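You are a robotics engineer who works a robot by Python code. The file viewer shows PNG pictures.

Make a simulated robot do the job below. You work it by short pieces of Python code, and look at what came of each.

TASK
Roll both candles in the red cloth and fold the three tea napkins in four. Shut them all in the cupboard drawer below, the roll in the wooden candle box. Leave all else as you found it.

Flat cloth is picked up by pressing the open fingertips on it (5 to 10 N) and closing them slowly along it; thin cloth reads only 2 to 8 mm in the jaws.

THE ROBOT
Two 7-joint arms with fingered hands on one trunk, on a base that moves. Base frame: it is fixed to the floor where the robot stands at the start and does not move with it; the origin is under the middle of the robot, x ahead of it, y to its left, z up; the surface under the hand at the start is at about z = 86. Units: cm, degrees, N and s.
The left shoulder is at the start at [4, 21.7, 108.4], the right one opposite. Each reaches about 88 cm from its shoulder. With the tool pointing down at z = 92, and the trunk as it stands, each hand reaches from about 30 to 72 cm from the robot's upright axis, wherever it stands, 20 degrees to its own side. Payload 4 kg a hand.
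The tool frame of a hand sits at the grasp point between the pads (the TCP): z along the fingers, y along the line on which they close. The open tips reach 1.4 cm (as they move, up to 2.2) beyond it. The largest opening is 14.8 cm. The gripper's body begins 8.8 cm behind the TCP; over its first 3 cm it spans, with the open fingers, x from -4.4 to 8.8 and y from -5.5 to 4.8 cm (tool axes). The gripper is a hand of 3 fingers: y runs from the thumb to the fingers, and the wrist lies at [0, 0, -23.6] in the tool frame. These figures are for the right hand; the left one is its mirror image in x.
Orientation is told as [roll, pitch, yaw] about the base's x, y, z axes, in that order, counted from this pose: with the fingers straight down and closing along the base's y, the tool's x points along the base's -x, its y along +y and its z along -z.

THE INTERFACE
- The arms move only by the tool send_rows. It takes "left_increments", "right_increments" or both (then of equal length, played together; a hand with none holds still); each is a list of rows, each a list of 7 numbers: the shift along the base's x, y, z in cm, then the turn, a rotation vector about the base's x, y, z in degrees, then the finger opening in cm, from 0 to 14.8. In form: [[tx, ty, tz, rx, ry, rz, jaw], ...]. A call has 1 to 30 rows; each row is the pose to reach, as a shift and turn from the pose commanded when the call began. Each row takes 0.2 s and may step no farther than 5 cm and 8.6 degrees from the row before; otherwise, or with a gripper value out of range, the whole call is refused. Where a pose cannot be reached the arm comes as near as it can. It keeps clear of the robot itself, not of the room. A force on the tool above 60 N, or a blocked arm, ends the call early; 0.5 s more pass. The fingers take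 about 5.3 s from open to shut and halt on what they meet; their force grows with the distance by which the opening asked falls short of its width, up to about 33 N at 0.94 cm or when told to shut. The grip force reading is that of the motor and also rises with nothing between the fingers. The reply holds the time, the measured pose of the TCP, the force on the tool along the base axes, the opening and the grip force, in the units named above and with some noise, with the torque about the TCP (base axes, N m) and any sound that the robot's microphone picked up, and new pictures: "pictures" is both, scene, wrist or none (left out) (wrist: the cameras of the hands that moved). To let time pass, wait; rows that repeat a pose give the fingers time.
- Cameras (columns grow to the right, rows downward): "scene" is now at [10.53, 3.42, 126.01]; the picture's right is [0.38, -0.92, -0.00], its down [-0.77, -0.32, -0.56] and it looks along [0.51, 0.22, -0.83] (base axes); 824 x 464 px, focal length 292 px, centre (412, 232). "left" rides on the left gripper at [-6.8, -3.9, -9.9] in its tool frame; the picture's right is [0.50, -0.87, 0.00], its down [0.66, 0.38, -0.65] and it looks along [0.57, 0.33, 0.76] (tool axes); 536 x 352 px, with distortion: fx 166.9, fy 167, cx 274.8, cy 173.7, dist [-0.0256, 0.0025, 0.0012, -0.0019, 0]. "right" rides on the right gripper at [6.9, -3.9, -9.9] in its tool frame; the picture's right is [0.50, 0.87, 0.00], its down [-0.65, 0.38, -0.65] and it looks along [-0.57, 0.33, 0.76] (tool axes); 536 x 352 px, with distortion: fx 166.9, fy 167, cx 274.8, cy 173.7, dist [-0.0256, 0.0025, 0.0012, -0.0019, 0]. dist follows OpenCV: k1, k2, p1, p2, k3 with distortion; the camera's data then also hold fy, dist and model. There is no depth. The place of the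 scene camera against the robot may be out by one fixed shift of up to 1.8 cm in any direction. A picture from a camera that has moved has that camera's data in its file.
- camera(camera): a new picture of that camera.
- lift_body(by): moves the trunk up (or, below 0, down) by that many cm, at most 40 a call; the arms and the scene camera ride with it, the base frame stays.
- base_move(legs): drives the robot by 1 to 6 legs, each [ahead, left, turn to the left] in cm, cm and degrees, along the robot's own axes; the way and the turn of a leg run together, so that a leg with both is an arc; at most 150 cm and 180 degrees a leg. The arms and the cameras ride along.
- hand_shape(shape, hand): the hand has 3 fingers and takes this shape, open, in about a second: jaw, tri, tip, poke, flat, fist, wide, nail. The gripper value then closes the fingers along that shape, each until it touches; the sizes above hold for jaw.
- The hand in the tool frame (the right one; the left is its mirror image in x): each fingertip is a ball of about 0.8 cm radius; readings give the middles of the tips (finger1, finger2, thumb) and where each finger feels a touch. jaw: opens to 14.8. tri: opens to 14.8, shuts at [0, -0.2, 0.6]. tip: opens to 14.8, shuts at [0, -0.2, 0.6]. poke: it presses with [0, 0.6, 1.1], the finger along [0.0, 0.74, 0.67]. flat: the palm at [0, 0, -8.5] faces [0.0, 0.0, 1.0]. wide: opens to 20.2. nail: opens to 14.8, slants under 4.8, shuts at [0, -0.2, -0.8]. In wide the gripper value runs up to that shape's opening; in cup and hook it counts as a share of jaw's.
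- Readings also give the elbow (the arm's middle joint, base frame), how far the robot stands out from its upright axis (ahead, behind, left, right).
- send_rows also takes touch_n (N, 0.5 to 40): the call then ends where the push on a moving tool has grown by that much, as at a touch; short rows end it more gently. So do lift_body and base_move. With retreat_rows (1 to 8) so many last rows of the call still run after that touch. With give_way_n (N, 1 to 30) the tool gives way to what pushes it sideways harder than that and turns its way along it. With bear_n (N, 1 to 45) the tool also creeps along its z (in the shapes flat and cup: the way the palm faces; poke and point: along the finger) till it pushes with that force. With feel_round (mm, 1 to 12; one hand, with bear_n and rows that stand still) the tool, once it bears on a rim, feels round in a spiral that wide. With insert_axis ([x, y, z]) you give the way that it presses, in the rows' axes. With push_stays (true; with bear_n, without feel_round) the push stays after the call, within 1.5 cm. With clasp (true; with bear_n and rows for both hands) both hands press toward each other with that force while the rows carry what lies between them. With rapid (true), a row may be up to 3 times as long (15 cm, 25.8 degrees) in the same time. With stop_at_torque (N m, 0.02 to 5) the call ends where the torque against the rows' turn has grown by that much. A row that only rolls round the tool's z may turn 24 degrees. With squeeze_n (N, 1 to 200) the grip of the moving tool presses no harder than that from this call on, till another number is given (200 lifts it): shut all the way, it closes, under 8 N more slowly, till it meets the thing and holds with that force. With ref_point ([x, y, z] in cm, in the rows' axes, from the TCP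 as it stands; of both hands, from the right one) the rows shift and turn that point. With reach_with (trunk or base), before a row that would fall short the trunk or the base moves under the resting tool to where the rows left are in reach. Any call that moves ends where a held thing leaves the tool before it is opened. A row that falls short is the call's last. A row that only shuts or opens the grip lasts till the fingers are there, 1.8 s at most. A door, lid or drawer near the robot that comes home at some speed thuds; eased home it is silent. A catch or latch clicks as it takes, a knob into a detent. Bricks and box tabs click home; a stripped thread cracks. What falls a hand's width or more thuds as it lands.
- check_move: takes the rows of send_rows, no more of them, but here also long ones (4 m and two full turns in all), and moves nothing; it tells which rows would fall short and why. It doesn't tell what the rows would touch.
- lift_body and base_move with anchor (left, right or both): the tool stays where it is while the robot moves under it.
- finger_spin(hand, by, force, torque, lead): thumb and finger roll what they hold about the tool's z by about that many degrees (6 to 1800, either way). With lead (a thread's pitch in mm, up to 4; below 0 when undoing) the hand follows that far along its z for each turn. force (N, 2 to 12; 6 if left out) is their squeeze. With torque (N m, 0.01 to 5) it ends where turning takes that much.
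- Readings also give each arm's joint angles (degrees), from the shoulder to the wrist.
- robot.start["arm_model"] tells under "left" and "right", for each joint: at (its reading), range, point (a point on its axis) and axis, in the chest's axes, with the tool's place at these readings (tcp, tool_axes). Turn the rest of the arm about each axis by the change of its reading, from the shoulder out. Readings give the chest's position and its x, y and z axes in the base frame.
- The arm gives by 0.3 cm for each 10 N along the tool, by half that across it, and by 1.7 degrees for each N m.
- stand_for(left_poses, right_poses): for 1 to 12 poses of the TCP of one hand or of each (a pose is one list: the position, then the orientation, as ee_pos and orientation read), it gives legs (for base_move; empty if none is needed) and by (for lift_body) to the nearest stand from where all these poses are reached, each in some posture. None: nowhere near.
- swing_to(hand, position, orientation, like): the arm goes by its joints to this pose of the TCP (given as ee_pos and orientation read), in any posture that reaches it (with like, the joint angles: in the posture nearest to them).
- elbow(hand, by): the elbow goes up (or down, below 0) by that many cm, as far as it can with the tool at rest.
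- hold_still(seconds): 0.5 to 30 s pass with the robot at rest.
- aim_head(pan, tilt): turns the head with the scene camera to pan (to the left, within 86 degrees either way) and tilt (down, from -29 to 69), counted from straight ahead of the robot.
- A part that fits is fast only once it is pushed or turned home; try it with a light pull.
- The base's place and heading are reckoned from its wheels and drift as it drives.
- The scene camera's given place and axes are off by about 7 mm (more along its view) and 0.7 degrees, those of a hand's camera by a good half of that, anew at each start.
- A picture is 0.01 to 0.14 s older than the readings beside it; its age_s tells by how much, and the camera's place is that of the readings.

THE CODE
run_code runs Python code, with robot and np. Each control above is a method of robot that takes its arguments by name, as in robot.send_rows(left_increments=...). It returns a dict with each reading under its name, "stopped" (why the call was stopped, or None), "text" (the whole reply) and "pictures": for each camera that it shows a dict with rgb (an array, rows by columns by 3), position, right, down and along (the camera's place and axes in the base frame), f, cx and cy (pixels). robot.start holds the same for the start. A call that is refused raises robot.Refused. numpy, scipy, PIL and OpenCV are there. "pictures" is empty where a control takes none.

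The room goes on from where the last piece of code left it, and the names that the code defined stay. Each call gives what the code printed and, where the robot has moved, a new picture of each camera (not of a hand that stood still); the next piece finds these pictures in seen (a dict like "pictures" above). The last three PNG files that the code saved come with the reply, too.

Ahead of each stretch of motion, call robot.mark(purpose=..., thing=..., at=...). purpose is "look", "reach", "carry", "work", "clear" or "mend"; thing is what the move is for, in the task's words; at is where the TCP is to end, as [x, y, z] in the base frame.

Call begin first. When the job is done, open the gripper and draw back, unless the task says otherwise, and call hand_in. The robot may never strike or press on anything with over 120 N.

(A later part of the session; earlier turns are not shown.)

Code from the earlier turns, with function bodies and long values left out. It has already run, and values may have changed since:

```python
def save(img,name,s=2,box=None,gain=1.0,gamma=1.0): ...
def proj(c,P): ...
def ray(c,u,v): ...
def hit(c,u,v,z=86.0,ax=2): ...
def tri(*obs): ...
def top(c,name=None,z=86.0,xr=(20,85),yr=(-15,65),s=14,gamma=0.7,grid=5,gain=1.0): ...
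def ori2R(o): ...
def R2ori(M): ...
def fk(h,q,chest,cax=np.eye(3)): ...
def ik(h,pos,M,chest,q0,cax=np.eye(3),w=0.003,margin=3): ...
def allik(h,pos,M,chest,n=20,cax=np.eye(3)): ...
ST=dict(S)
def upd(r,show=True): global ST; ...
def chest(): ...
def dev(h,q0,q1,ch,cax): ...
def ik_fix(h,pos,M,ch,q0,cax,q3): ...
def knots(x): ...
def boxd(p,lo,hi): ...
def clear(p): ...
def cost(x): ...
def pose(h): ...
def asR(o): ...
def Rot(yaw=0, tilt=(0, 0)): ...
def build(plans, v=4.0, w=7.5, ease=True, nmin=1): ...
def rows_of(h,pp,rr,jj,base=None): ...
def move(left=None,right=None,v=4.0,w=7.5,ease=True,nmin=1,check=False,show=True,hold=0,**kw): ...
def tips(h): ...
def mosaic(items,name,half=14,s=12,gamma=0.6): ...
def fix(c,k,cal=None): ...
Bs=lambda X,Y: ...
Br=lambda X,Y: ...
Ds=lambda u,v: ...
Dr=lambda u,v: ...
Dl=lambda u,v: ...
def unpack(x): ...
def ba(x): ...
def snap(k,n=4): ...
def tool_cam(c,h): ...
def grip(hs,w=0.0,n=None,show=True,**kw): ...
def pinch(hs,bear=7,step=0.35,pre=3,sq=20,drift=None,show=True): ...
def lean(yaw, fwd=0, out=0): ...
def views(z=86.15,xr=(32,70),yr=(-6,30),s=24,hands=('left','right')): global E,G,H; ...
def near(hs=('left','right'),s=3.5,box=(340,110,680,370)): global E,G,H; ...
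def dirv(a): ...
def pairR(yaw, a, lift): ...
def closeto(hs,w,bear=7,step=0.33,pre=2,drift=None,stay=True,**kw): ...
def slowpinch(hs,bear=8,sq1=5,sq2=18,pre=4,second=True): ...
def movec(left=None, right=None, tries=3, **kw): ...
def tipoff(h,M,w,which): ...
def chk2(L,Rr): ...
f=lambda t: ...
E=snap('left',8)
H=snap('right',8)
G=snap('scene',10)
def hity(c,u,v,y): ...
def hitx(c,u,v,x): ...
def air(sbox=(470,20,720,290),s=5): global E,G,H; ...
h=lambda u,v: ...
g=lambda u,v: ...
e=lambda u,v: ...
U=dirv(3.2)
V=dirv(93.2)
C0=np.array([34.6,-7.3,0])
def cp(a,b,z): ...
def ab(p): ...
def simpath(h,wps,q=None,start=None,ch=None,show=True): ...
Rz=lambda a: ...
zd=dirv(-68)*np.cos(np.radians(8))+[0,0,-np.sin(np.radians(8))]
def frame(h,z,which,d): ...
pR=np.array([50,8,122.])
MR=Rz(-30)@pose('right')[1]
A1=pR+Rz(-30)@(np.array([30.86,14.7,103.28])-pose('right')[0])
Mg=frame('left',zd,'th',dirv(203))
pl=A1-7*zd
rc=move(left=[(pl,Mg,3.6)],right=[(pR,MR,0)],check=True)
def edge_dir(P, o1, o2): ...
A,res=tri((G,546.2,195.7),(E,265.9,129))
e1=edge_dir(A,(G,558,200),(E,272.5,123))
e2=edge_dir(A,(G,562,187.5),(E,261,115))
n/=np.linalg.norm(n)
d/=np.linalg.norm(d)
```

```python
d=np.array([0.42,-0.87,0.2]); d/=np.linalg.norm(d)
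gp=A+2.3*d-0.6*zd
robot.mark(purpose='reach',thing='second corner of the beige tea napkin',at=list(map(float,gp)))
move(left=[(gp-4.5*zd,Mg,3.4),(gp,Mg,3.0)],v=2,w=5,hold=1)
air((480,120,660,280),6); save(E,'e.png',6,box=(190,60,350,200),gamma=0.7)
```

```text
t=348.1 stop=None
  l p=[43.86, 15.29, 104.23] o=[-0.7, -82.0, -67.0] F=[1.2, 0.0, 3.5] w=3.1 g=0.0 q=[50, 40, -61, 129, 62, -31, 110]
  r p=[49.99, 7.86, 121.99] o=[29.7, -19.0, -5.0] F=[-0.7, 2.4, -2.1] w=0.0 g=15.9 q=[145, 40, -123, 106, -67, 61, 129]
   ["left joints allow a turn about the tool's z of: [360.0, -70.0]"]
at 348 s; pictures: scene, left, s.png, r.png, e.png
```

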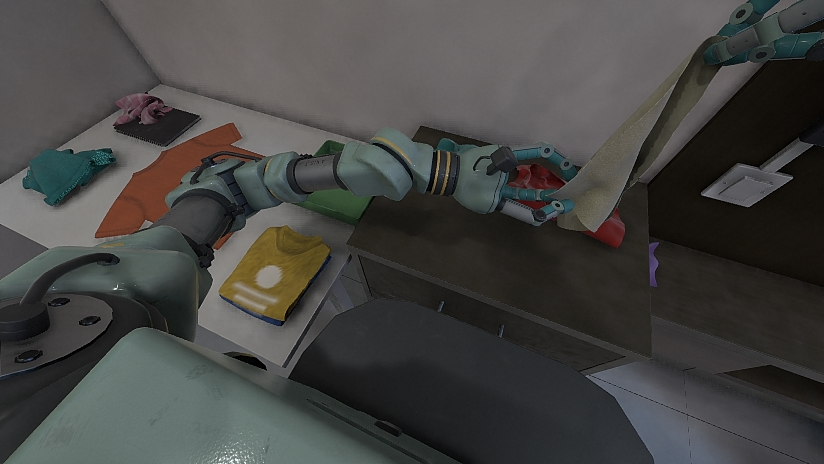

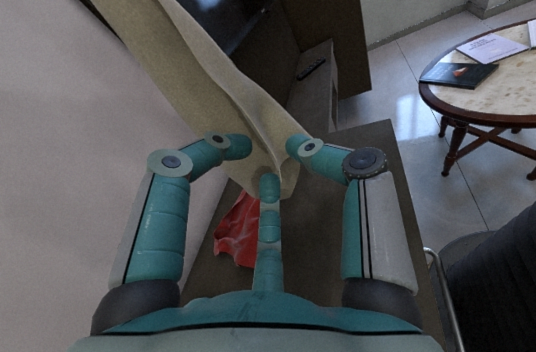

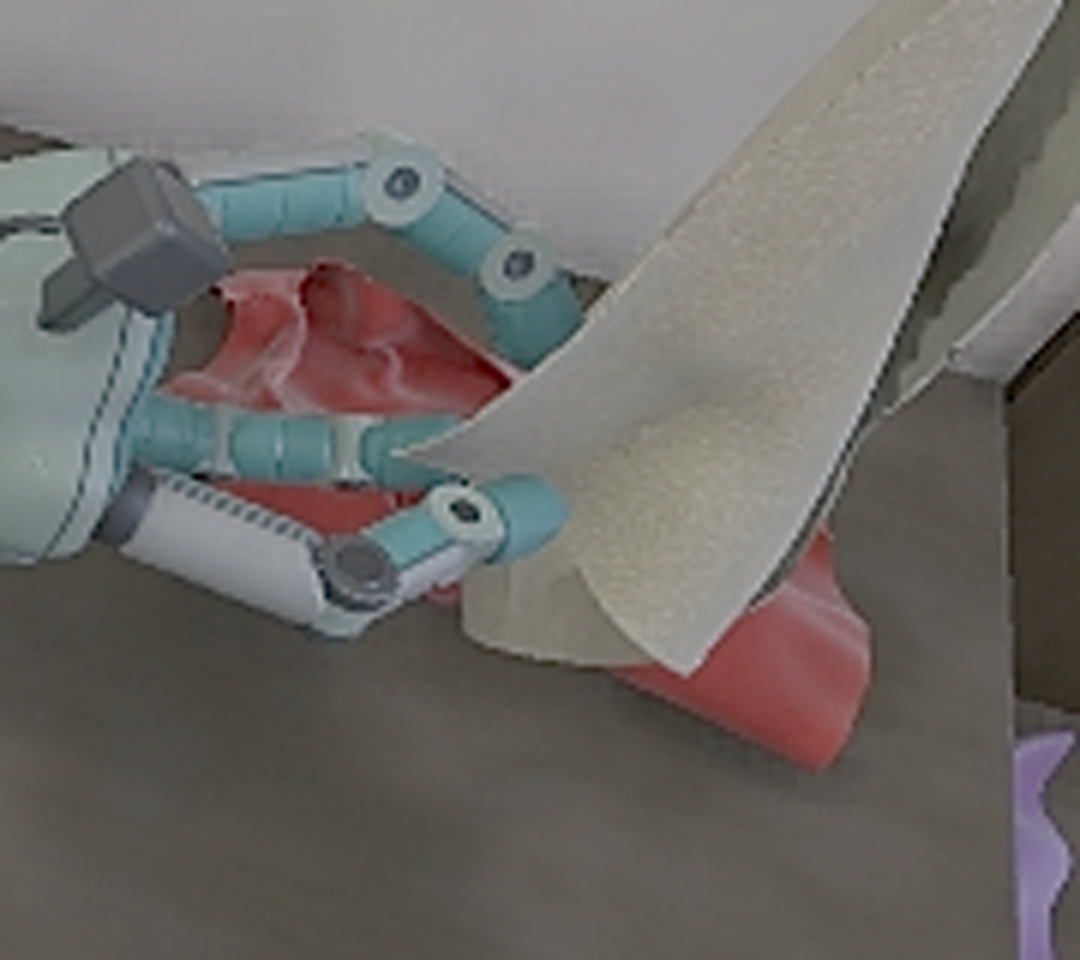

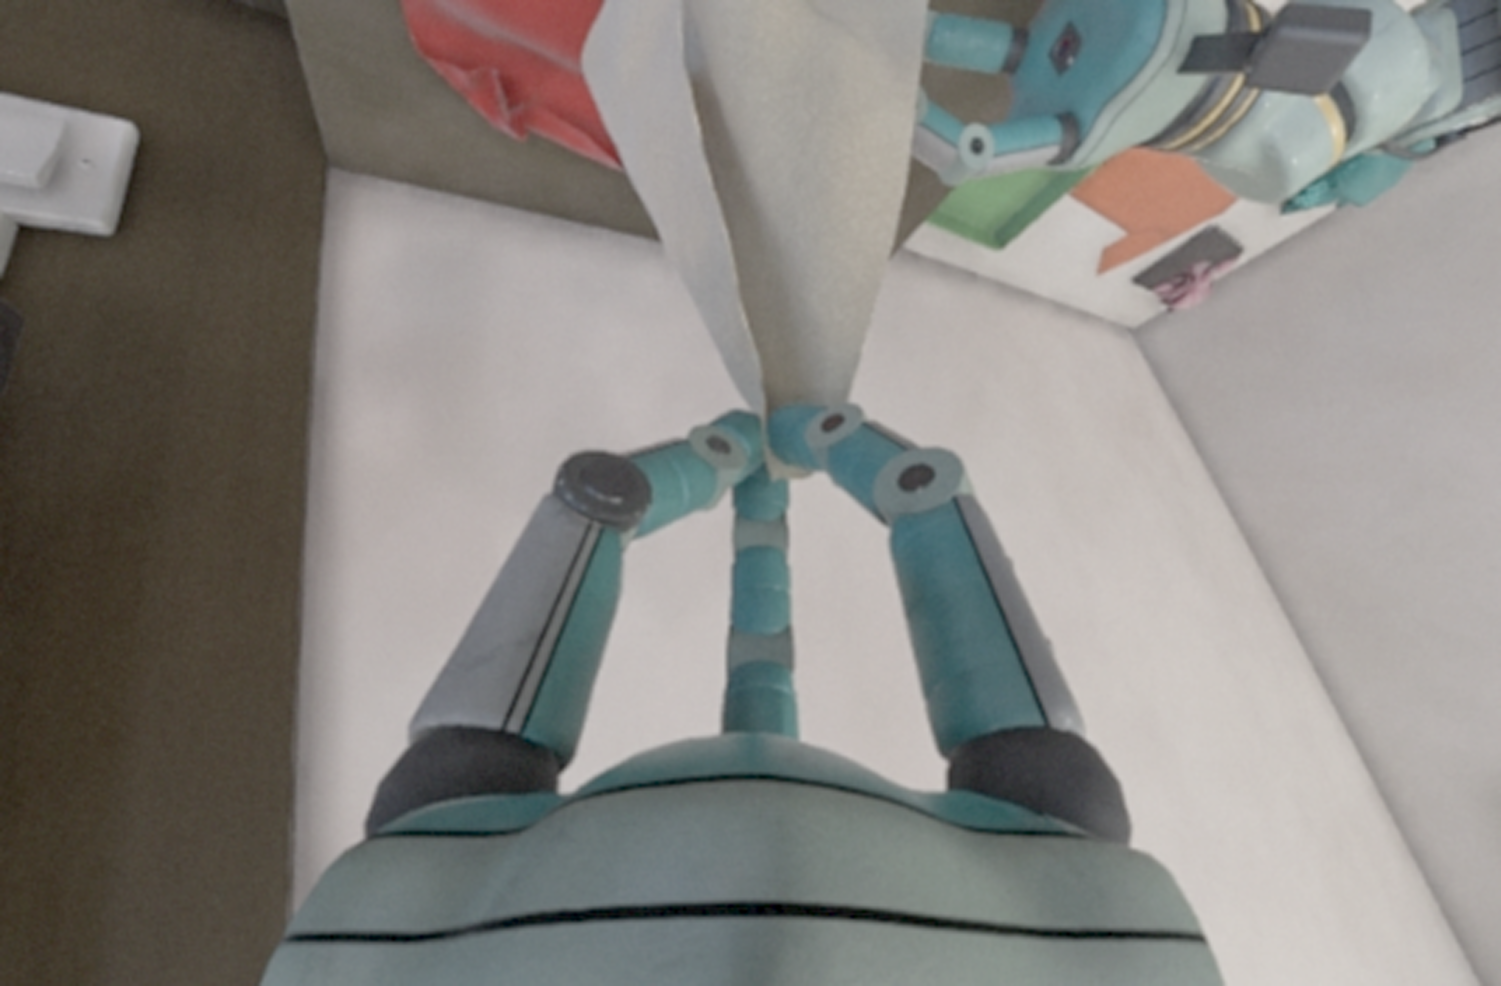

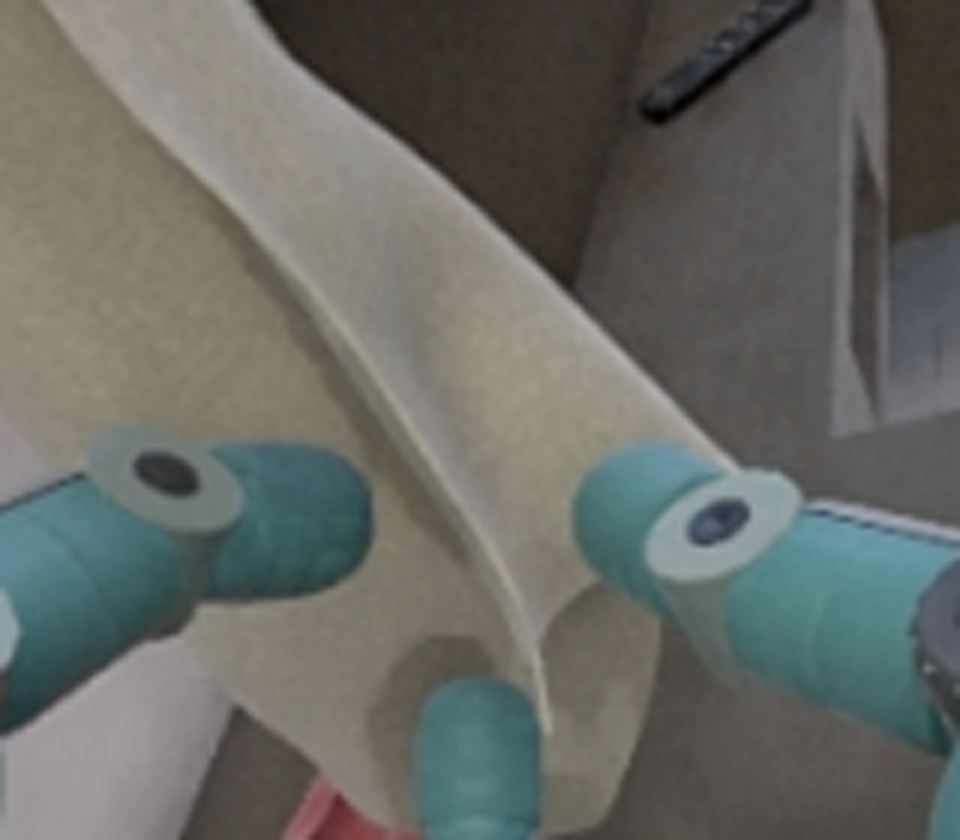

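```python
grip('left',0,n=2,squeeze_n=16)
print(ST['left_fingertips'],ST.get('left_touch'))
wl=[(cp(4,17.7,111),lean(273,0,35),0)]; wr=[(cp(4,-1.3,111),lean(33,0,-35),0)]
rc=move(left=wl,right=wr,check=True)
if ST['left_gripper_force']>12 and 'every row' in rc['text']:
    robot.mark(purpose='carry',thing='beige tea napkin, spread by two corners',at=list(map(float,wl[0][0])))
    movec(left=wl,right=wr,v=2.5,w=5.5,hold=3)
air((480,100,824,420),3)
```

```text
t=350.1 stop=None
  l p=[43.85, 15.31, 104.22] o=[-0.8, -82.0, -67.0] F=[1.0, 0.2, 3.4] w=0.0 g=15.5 q=[50, 40, -61, 129, 62, -30, 110]
  r p=[49.99, 7.87, 121.98] o=[29.6, -19.0, -5.0] F=[-1.0, 2.4, -2.3] w=0.0 g=16.0 q=[145, 39, -123, 106, -67, 61, 129]
[[-0.77, 0.47, 0.74], [0.65, 0.53, 0.71], [0.0, -0.65, 0.77]] [[-2.72, 1.27, 1.45], [2.84, 1.28, 1.4], None]
9 rows: every row is in reach
left fingertips at the last pose, as now bent (base frame): [[38.2, 9.6, 110.9], [38.1, 10.7, 110.1], [36.9, 10.1, 110.5]]
right fingertips at the last pose, as now bent (base frame): [[37.6, -7.7, 110.4], [39.0, -7.3, 110.7], [38.9, -8.3, 110.1]]
t=355.0 stop=None
  l p=[37.63, 10.61, 111.01] o=[0.1, -34.9, -87.0] F=[0.8, -1.0, 1.6] w=0.0 g=15.9 q=[103, 22, -80, 117, 123, -73, 117]
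  r p=[38.68, -8.27, 111.0] o=[31.4, -16.2, 28.2] F=[-1.3, 0.0, -1.3] w=0.0 g=16.2 q=[136, 73, -120, 115, -72, 89, 72]
   ["left joints allow a turn about the tool's z of: [340.0, -110.0]", "right joints allow a turn about the tool's z of: [100.0, -240.0]"]
at 362 s; pictures: scene, right, left, s.png, r.png, e.png
```

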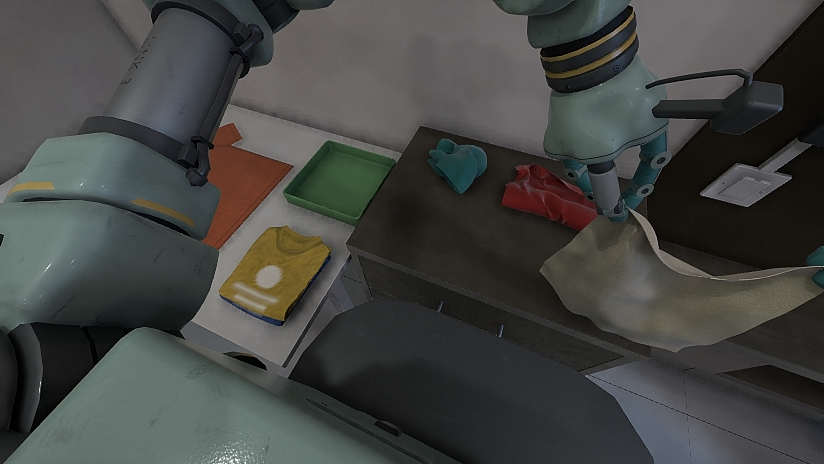

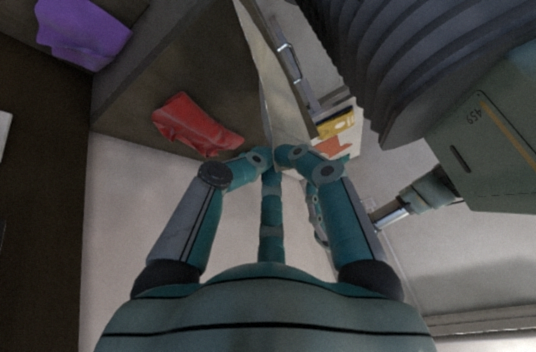

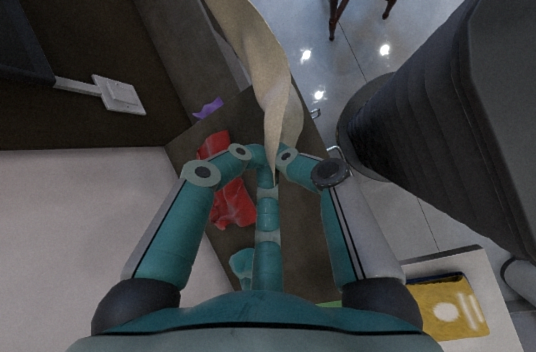

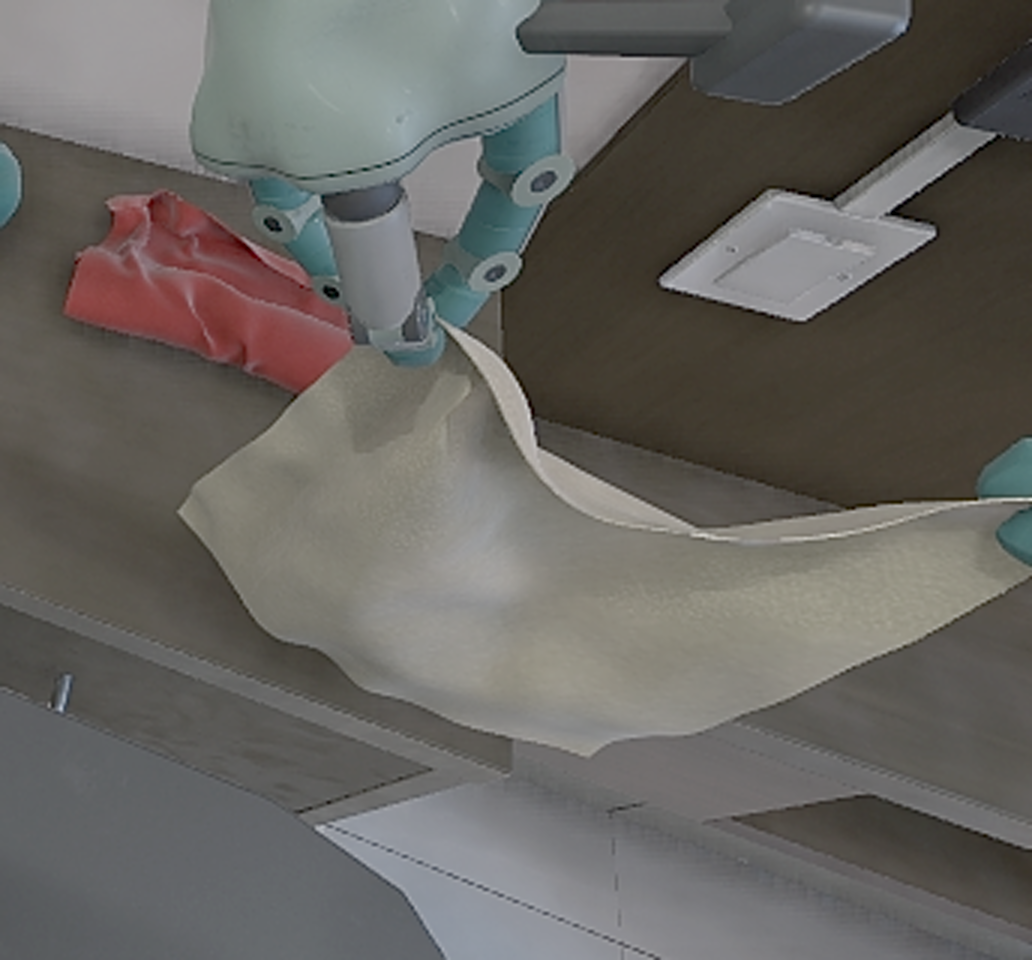

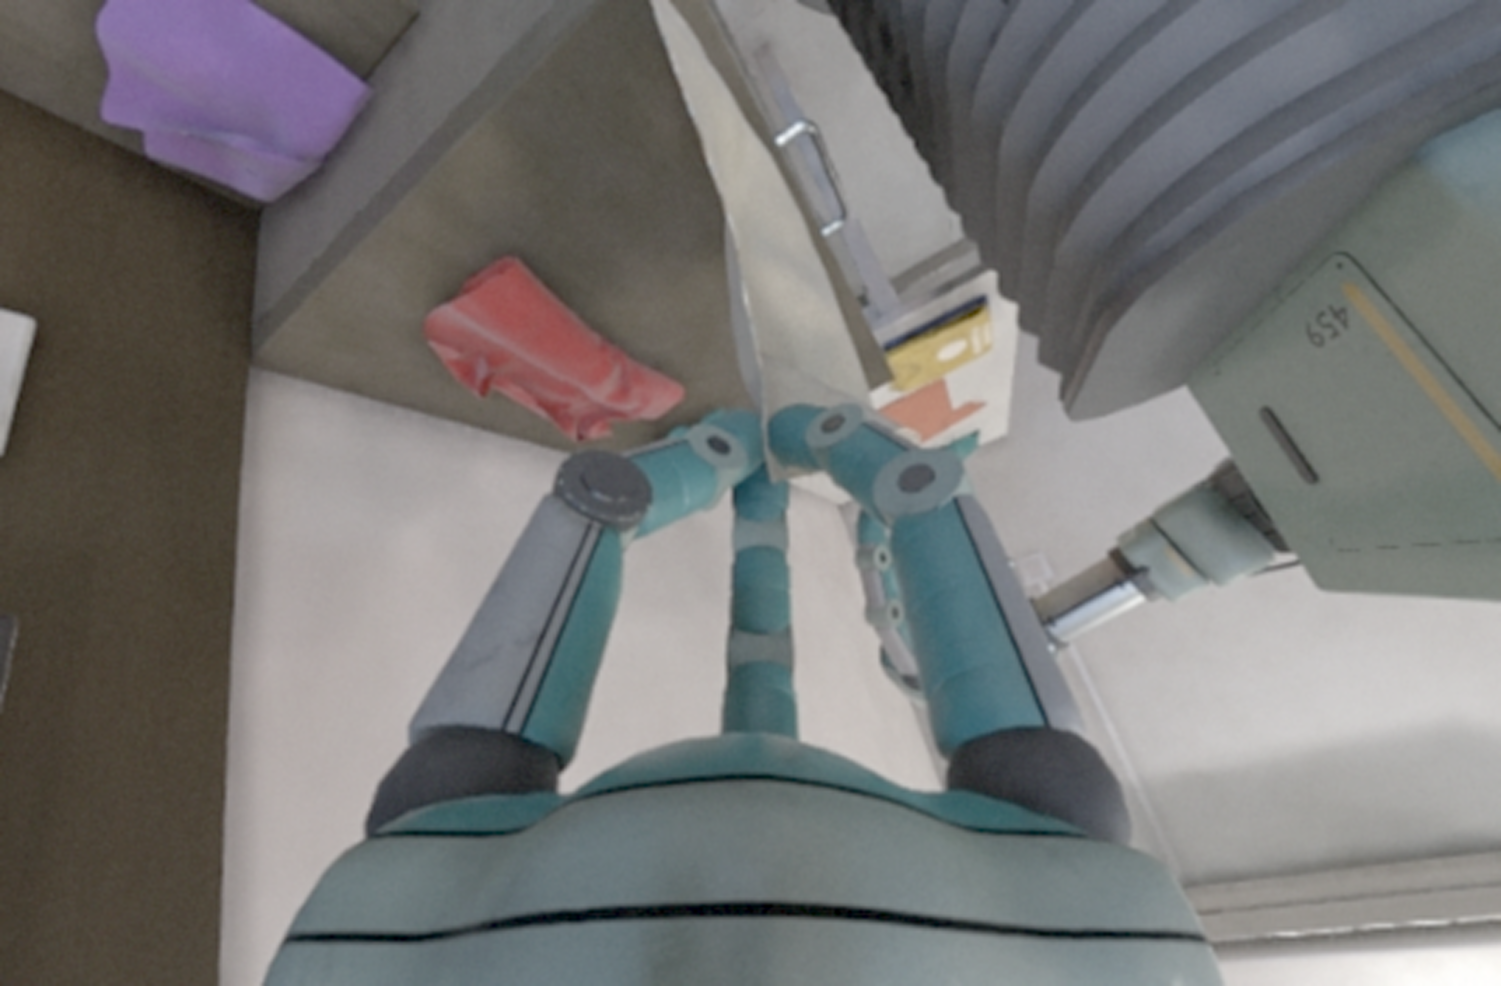

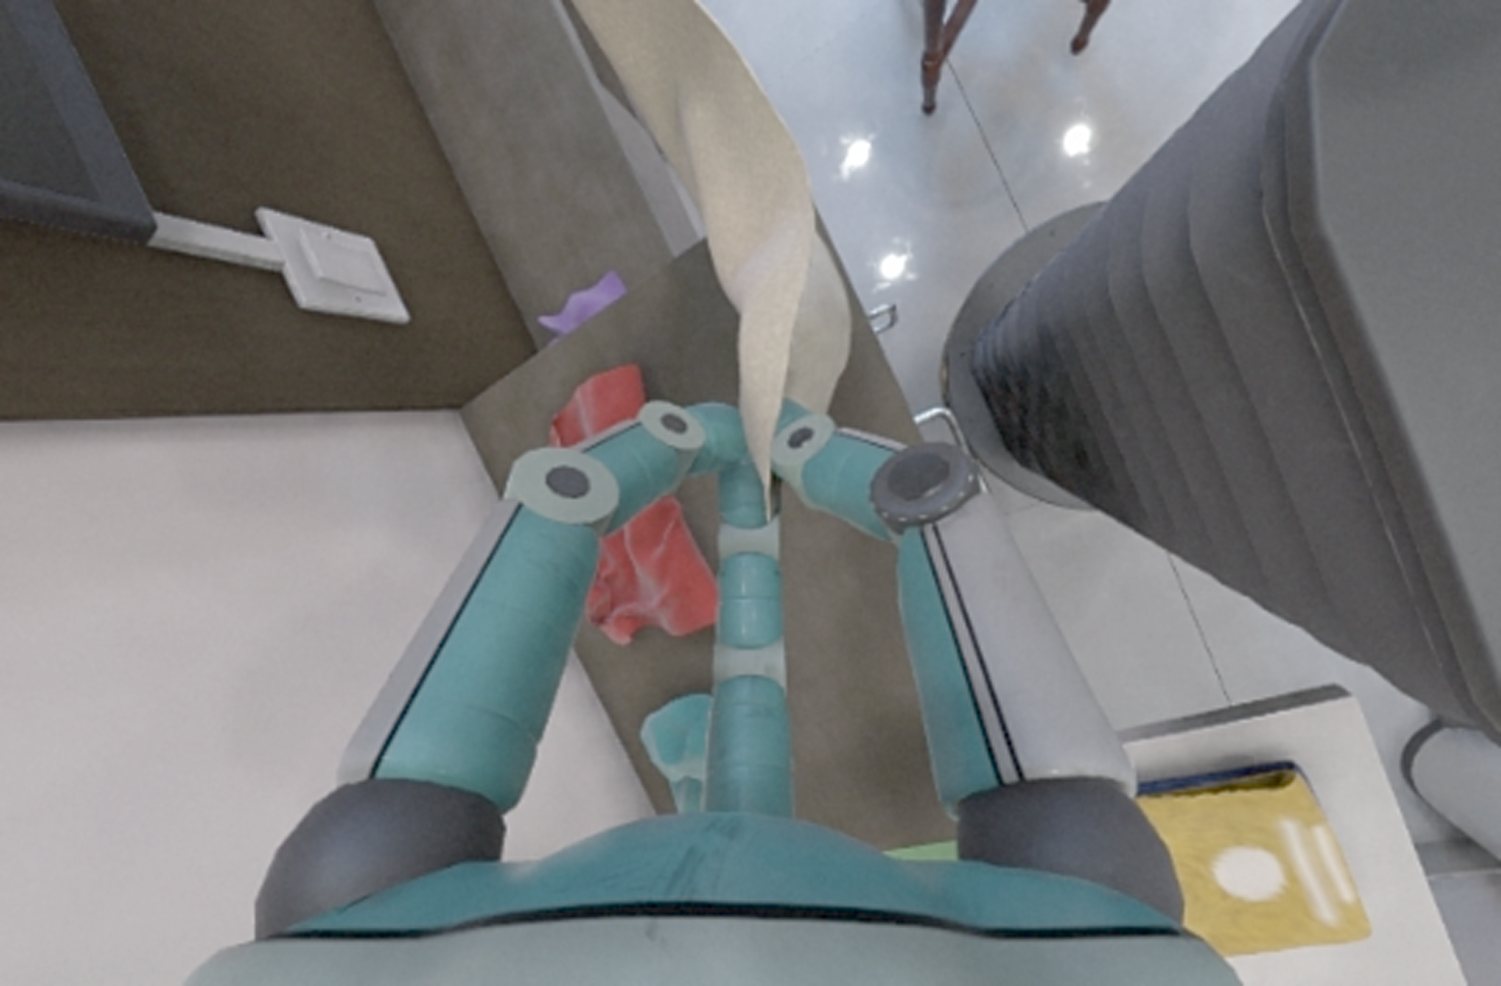

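```python
def hita(c,u,v,a):
    d=ray(c,u,v); t=(a-(c['position']-C0)@U)/(d@U); return c['position']+t*d
def hitb(c,u,v,b):
    d=ray(c,u,v); t=(b-(c['position']-C0)@V)/(d@V); return c['position']+t*d
for a in (2,3,4,5,6):
    p1=hita(G,539.3,270.7,a); p2=hita(G,677.3,351.7,a); print(a,ab(p1),ab(p2),np.linalg.norm(p1-p2).round(1))
# top edge
for uv in [(645,224),(660,255),(680,270),(715,279),(760,277),(800,268)]:
    print(uv,[ab(hit(G,*uv,z)) for z in (109,110,111)])
print(ab(pose('left')[0]),ab(pose('right')[0]))
for z in (88,90):
  for a in (3,4,5,6): print(z,a,proj(H,cp(a,19.5,z)).round(0)*2.8, proj(E,cp(a,-3,z)).round(0)*2.8)
```

```text
2 [ 2.   20.48 96.57] [ 2.   -3.13 87.93] 25.1
3 [ 3.   20.11 94.99] [ 3.   -4.47 85.99] 26.2
4 [ 4.   19.74 93.4 ] [ 4.   -5.81 84.06] 27.2
5 [ 5.   19.36 91.82] [ 5.   -7.16 82.12] 28.2
6 [ 6.   18.99 90.24] [ 6.   -8.5  80.18] 29.3
(645, 224) [array([  4.34,  13.92, 109.  ]), array([  3.33,  14.52, 110.  ]), array([  2.31,  15.11, 111.  ])]
(660, 255) [array([  0.75,  12.53, 109.  ]), array([ -0.13,  13.19, 110.  ]), array([ -1.01,  13.84, 111.  ])]
(680, 270) [array([ -0.33,  10.79, 109.  ]), array([ -1.17,  11.5 , 110.  ]), array([ -2.01,  12.22, 111.  ])]
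(715, 279) [array([-8.00e-02,  7.78e+00,  1.09e+02]), array([ -0.92,   8.6 , 110.  ]), array([ -1.78,   9.44, 111.  ])]
(760, 277) [array([  1.87,   3.79, 109.  ]), array([  0.95,   4.77, 110.  ]), array([2.00e-02, 5.77e+00, 1.11e+02])]
(800, 268) [array([4.54e+00, 4.00e-02, 1.09e+02]), array([  3.51,   1.17, 110.  ]), array([  2.48,   2.29, 111.  ])]
[  4.03  17.71 111.01] [  4.02  -1.2  111.  ]
88 3 [798. 266.] [750.4 159.6]
88 4 [786.8 274.4] [739.2 168. ]
88 5 [775.6 280. ] [728.  176.4]
88 6 [767.2 285.6] [716.8 182. ]
90 3 [806.4 285.6] [739.2 145.6]
90 4 [795.2 291.2] [728. 154.]
90 5 [784.  296.8] [716.8 162.4]
90 6 [772.8 305.2] [705.6 170.8]
at 362 s; pictures: none, as the robot has not moved
```

```python
bR,bL=-1.8,18.7
def both(pts,bR,bL,yl=273,yr=33):
    return dict(left=[(cp(a,bL,z),lean(yl,f,o),0) for a,z,f,o in pts], right=[(cp(a,bR,z),lean(yr,f,-o),0) for a,z,f,o in pts])
W=both([(0.3,110.3,0,35),(1.5,108.3,0,35),(6.5,105.5,-3,35),(12,102,-6,33),(17.3,98,-8,32)],bR,bL)
rc=move(**W,check=True)
if 'every row' in rc['text']:
    robot.mark(purpose='work',thing='beige tea napkin, first fold',at=list(map(float,W['left'][-1][0])))
    movec(**W,v=1.6,w=5,hold=1)
air((480,100,824,420),3); top(G,'t.png',z=86.2,xr=(28,64),yr=(-16,22),s=24)
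```

```text
8 rows: every row is in reach
left fingertips at the last pose, as now bent (base frame): [[51.4, 11.5, 97.7], [51.2, 12.4, 97.1], [50.1, 11.9, 97.5]]
right fingertips at the last pose, as now bent (base frame): [[50.8, -7.6, 97.5], [52.2, -7.2, 97.6], [52.1, -8.1, 97.2]]
t=370.1 stop=None
  l p=[50.84, 12.33, 98.02] o=[-9.5, -32.0, -82.0] F=[0.9, -1.5, 1.8] w=0.0 g=15.5 q=[87, 16, -84, 84, 129, -80, 88]
  r p=[51.92, -8.1, 97.97] o=[32.1, -8.5, 28.5] F=[-1.2, -0.1, -0.7] w=0.0 g=16.0 q=[109, 53, -121, 83, -67, 84, 53]
   ["left joints allow a turn about the tool's z of: [300.0, -110.0]", "right joints allow a turn about the tool's z of: [120.0, -220.0]"]
at 376 s; pictures: scene, right, left, r.png, e.png, t.png
```

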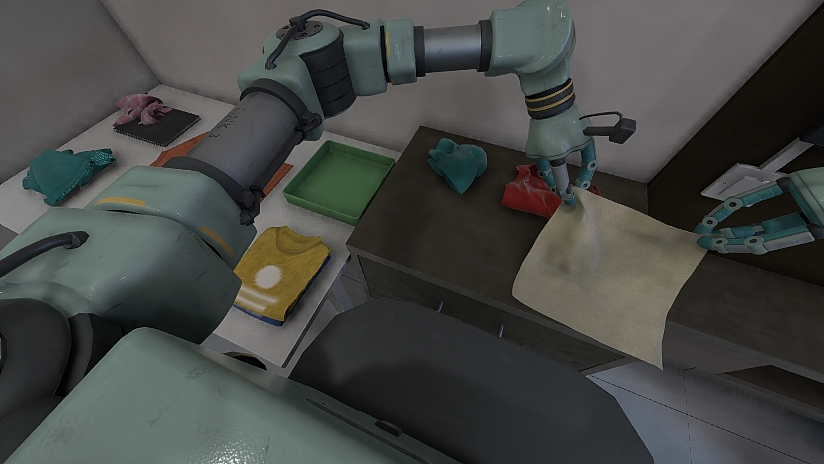

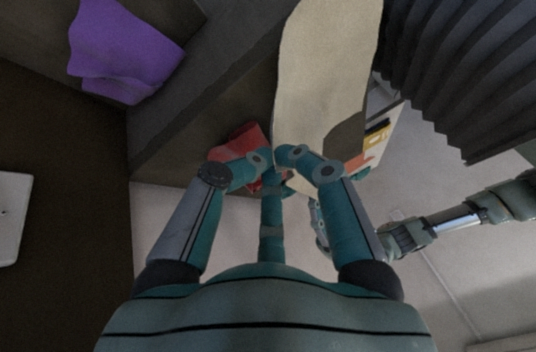

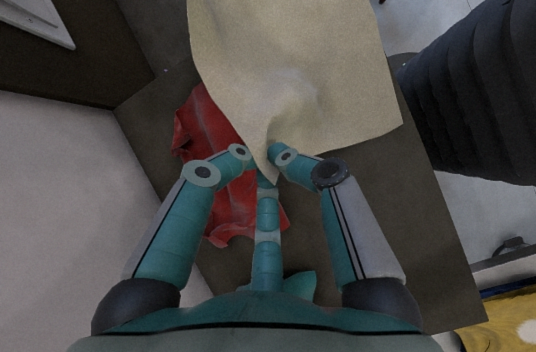

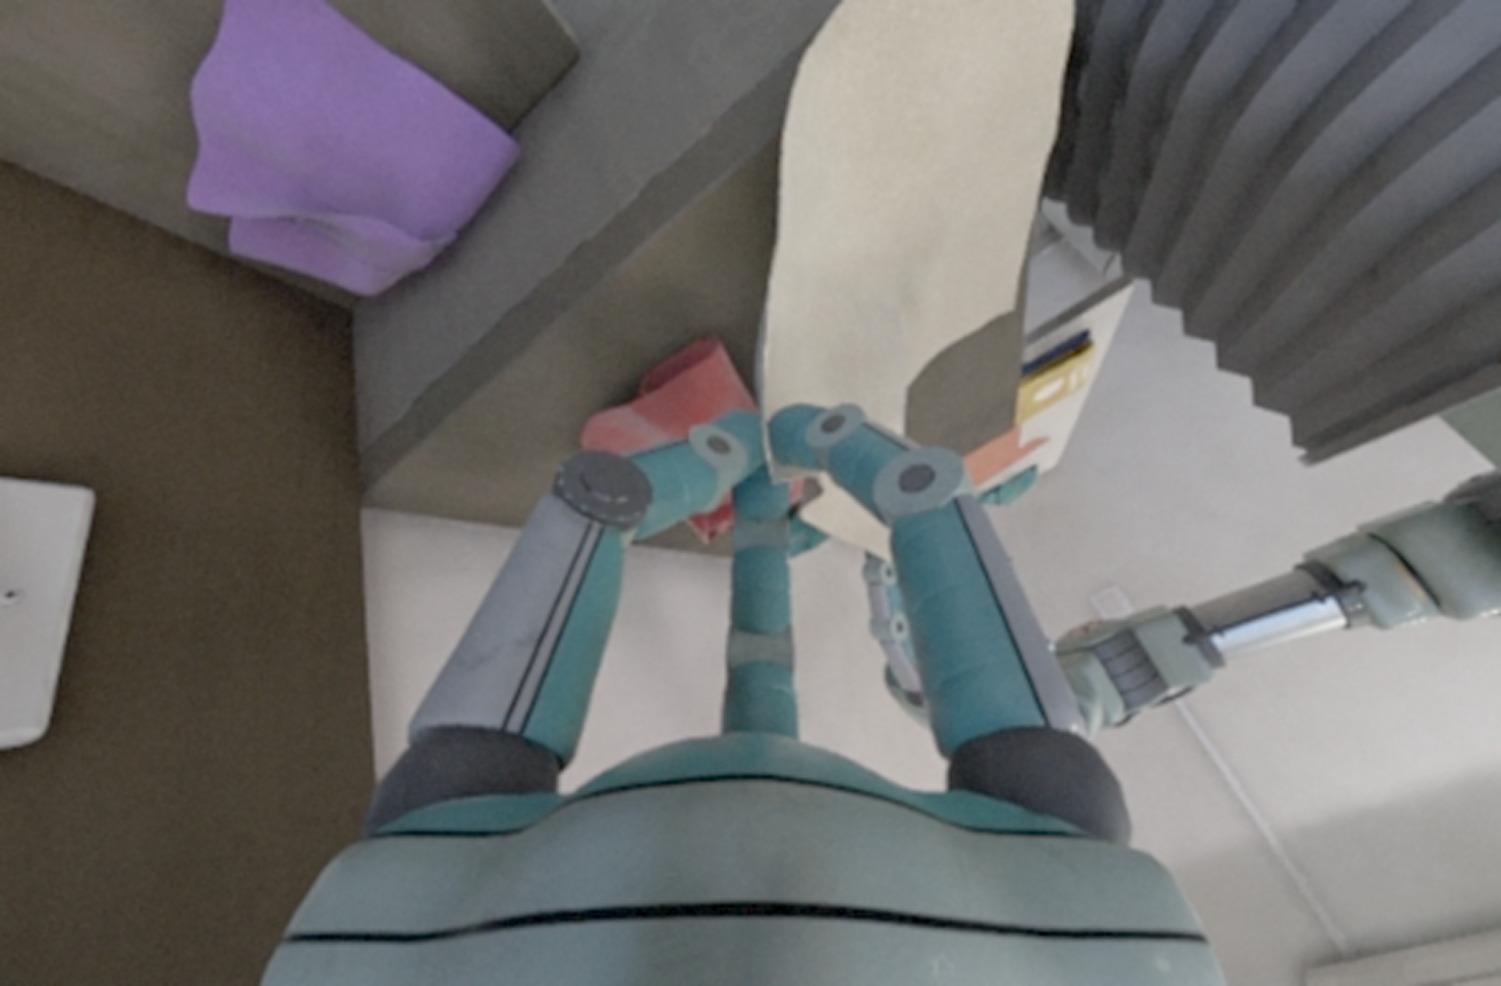

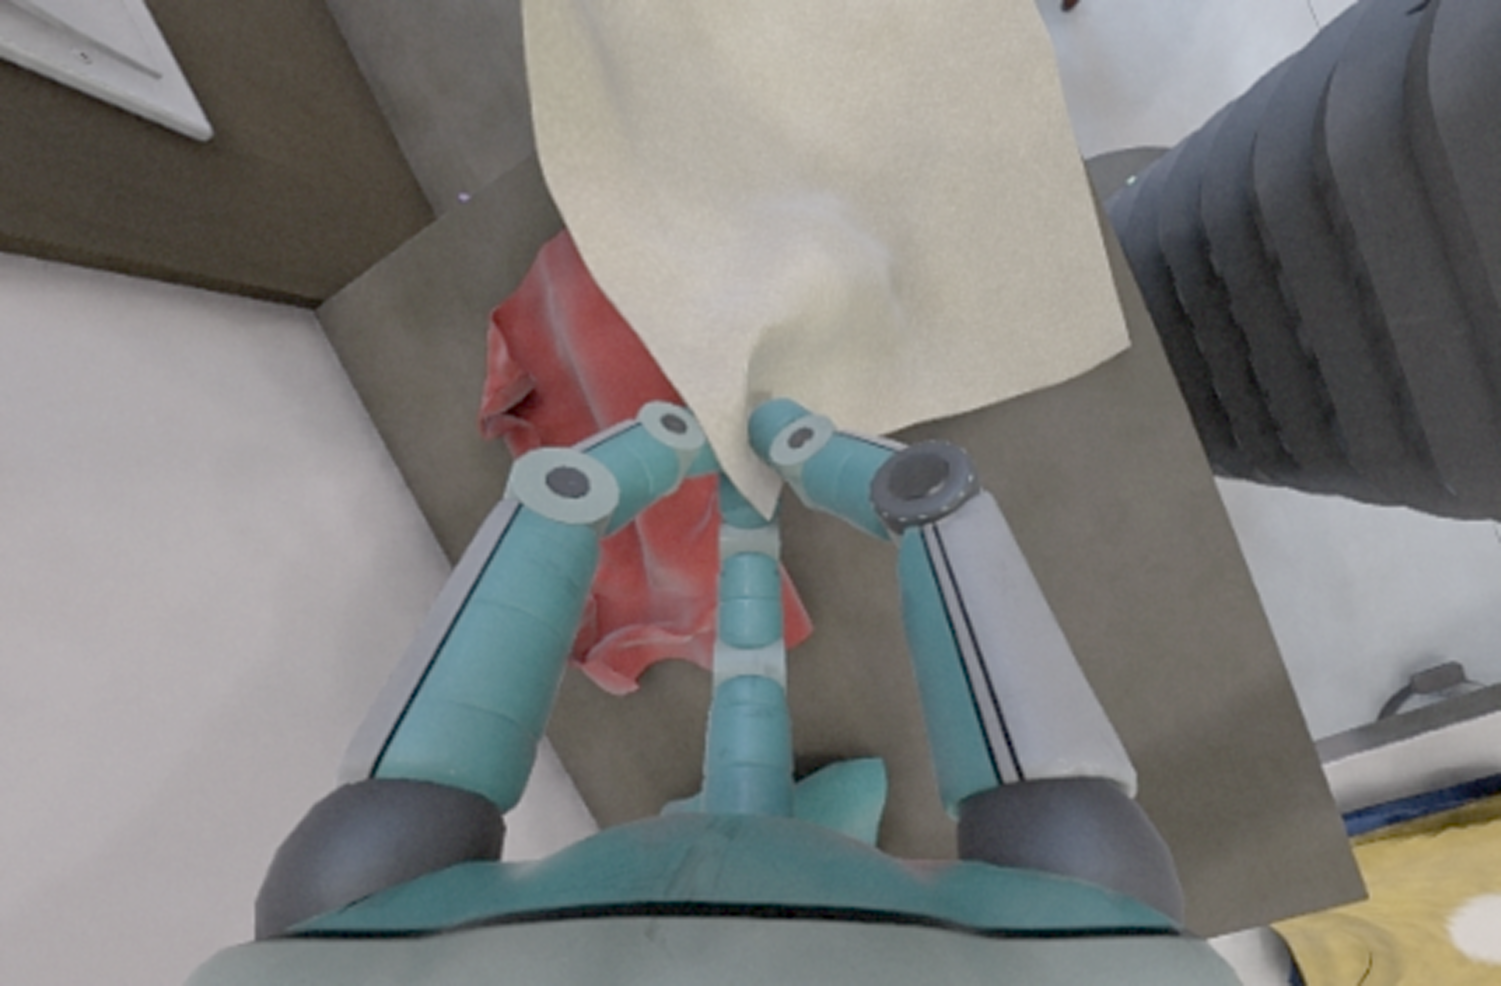

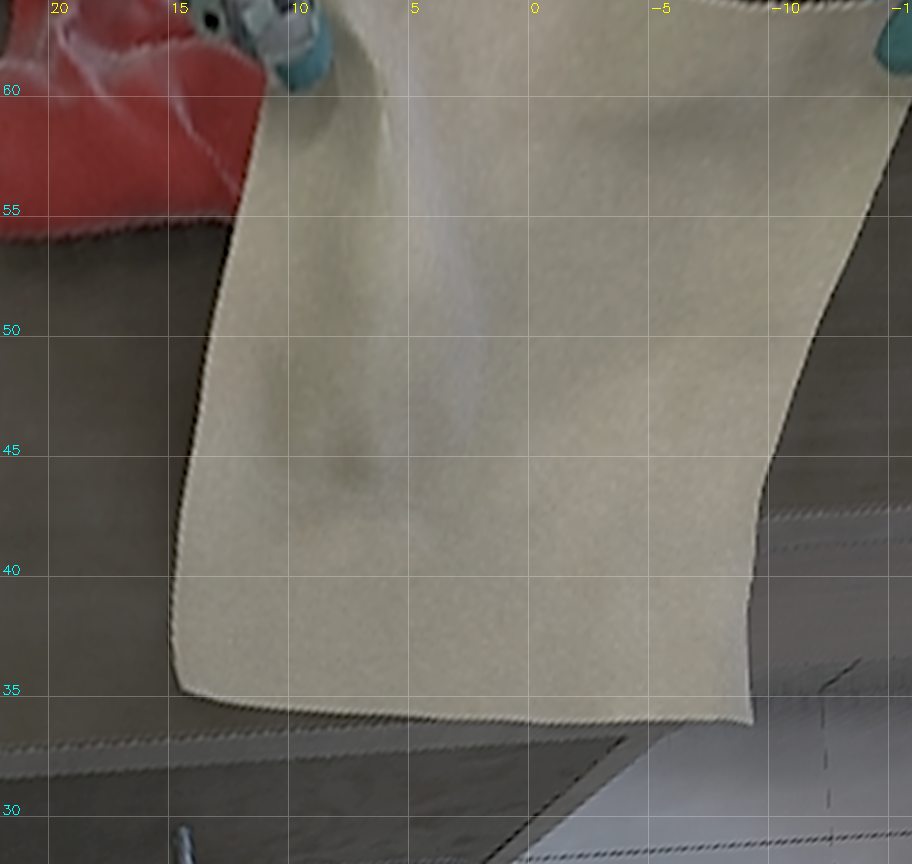

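```python
Hp1=H
wl=[(cp(18.8,16.9,97.5),lean(273,-8,32),0)]; wr=[(cp(20.2,-3.6,97.5),lean(33,-8,-32),0)]
movec(left=wl,right=wr,v=1.0,w=5,hold=1)
air((480,100,824,420),3); top(G,'t.png',z=86.2,xr=(28,64),yr=(-16,22),s=24)
```

```text
t=377.4 stop=None
  l p=[52.44, 10.63, 97.49] o=[-9.3, -31.3, -82.1] F=[0.3, -0.9, 2.1] w=0.0 g=15.5 q=[87, 12, -84, 77, 130, -81, 86]
  r p=[55.03, -9.72, 97.56] o=[32.2, -8.0, 28.5] F=[-1.2, -0.8, -1.1] w=0.0 g=16.0 q=[106, 49, -121, 72, -66, 90, 45]
   ["left joints allow a turn about the tool's z of: [290.0, -110.0]", "right joints allow a turn about the tool's z of: [130.0, -220.0]"]
at 385 s; pictures: scene, right, left, r.png, e.png, t.png
```

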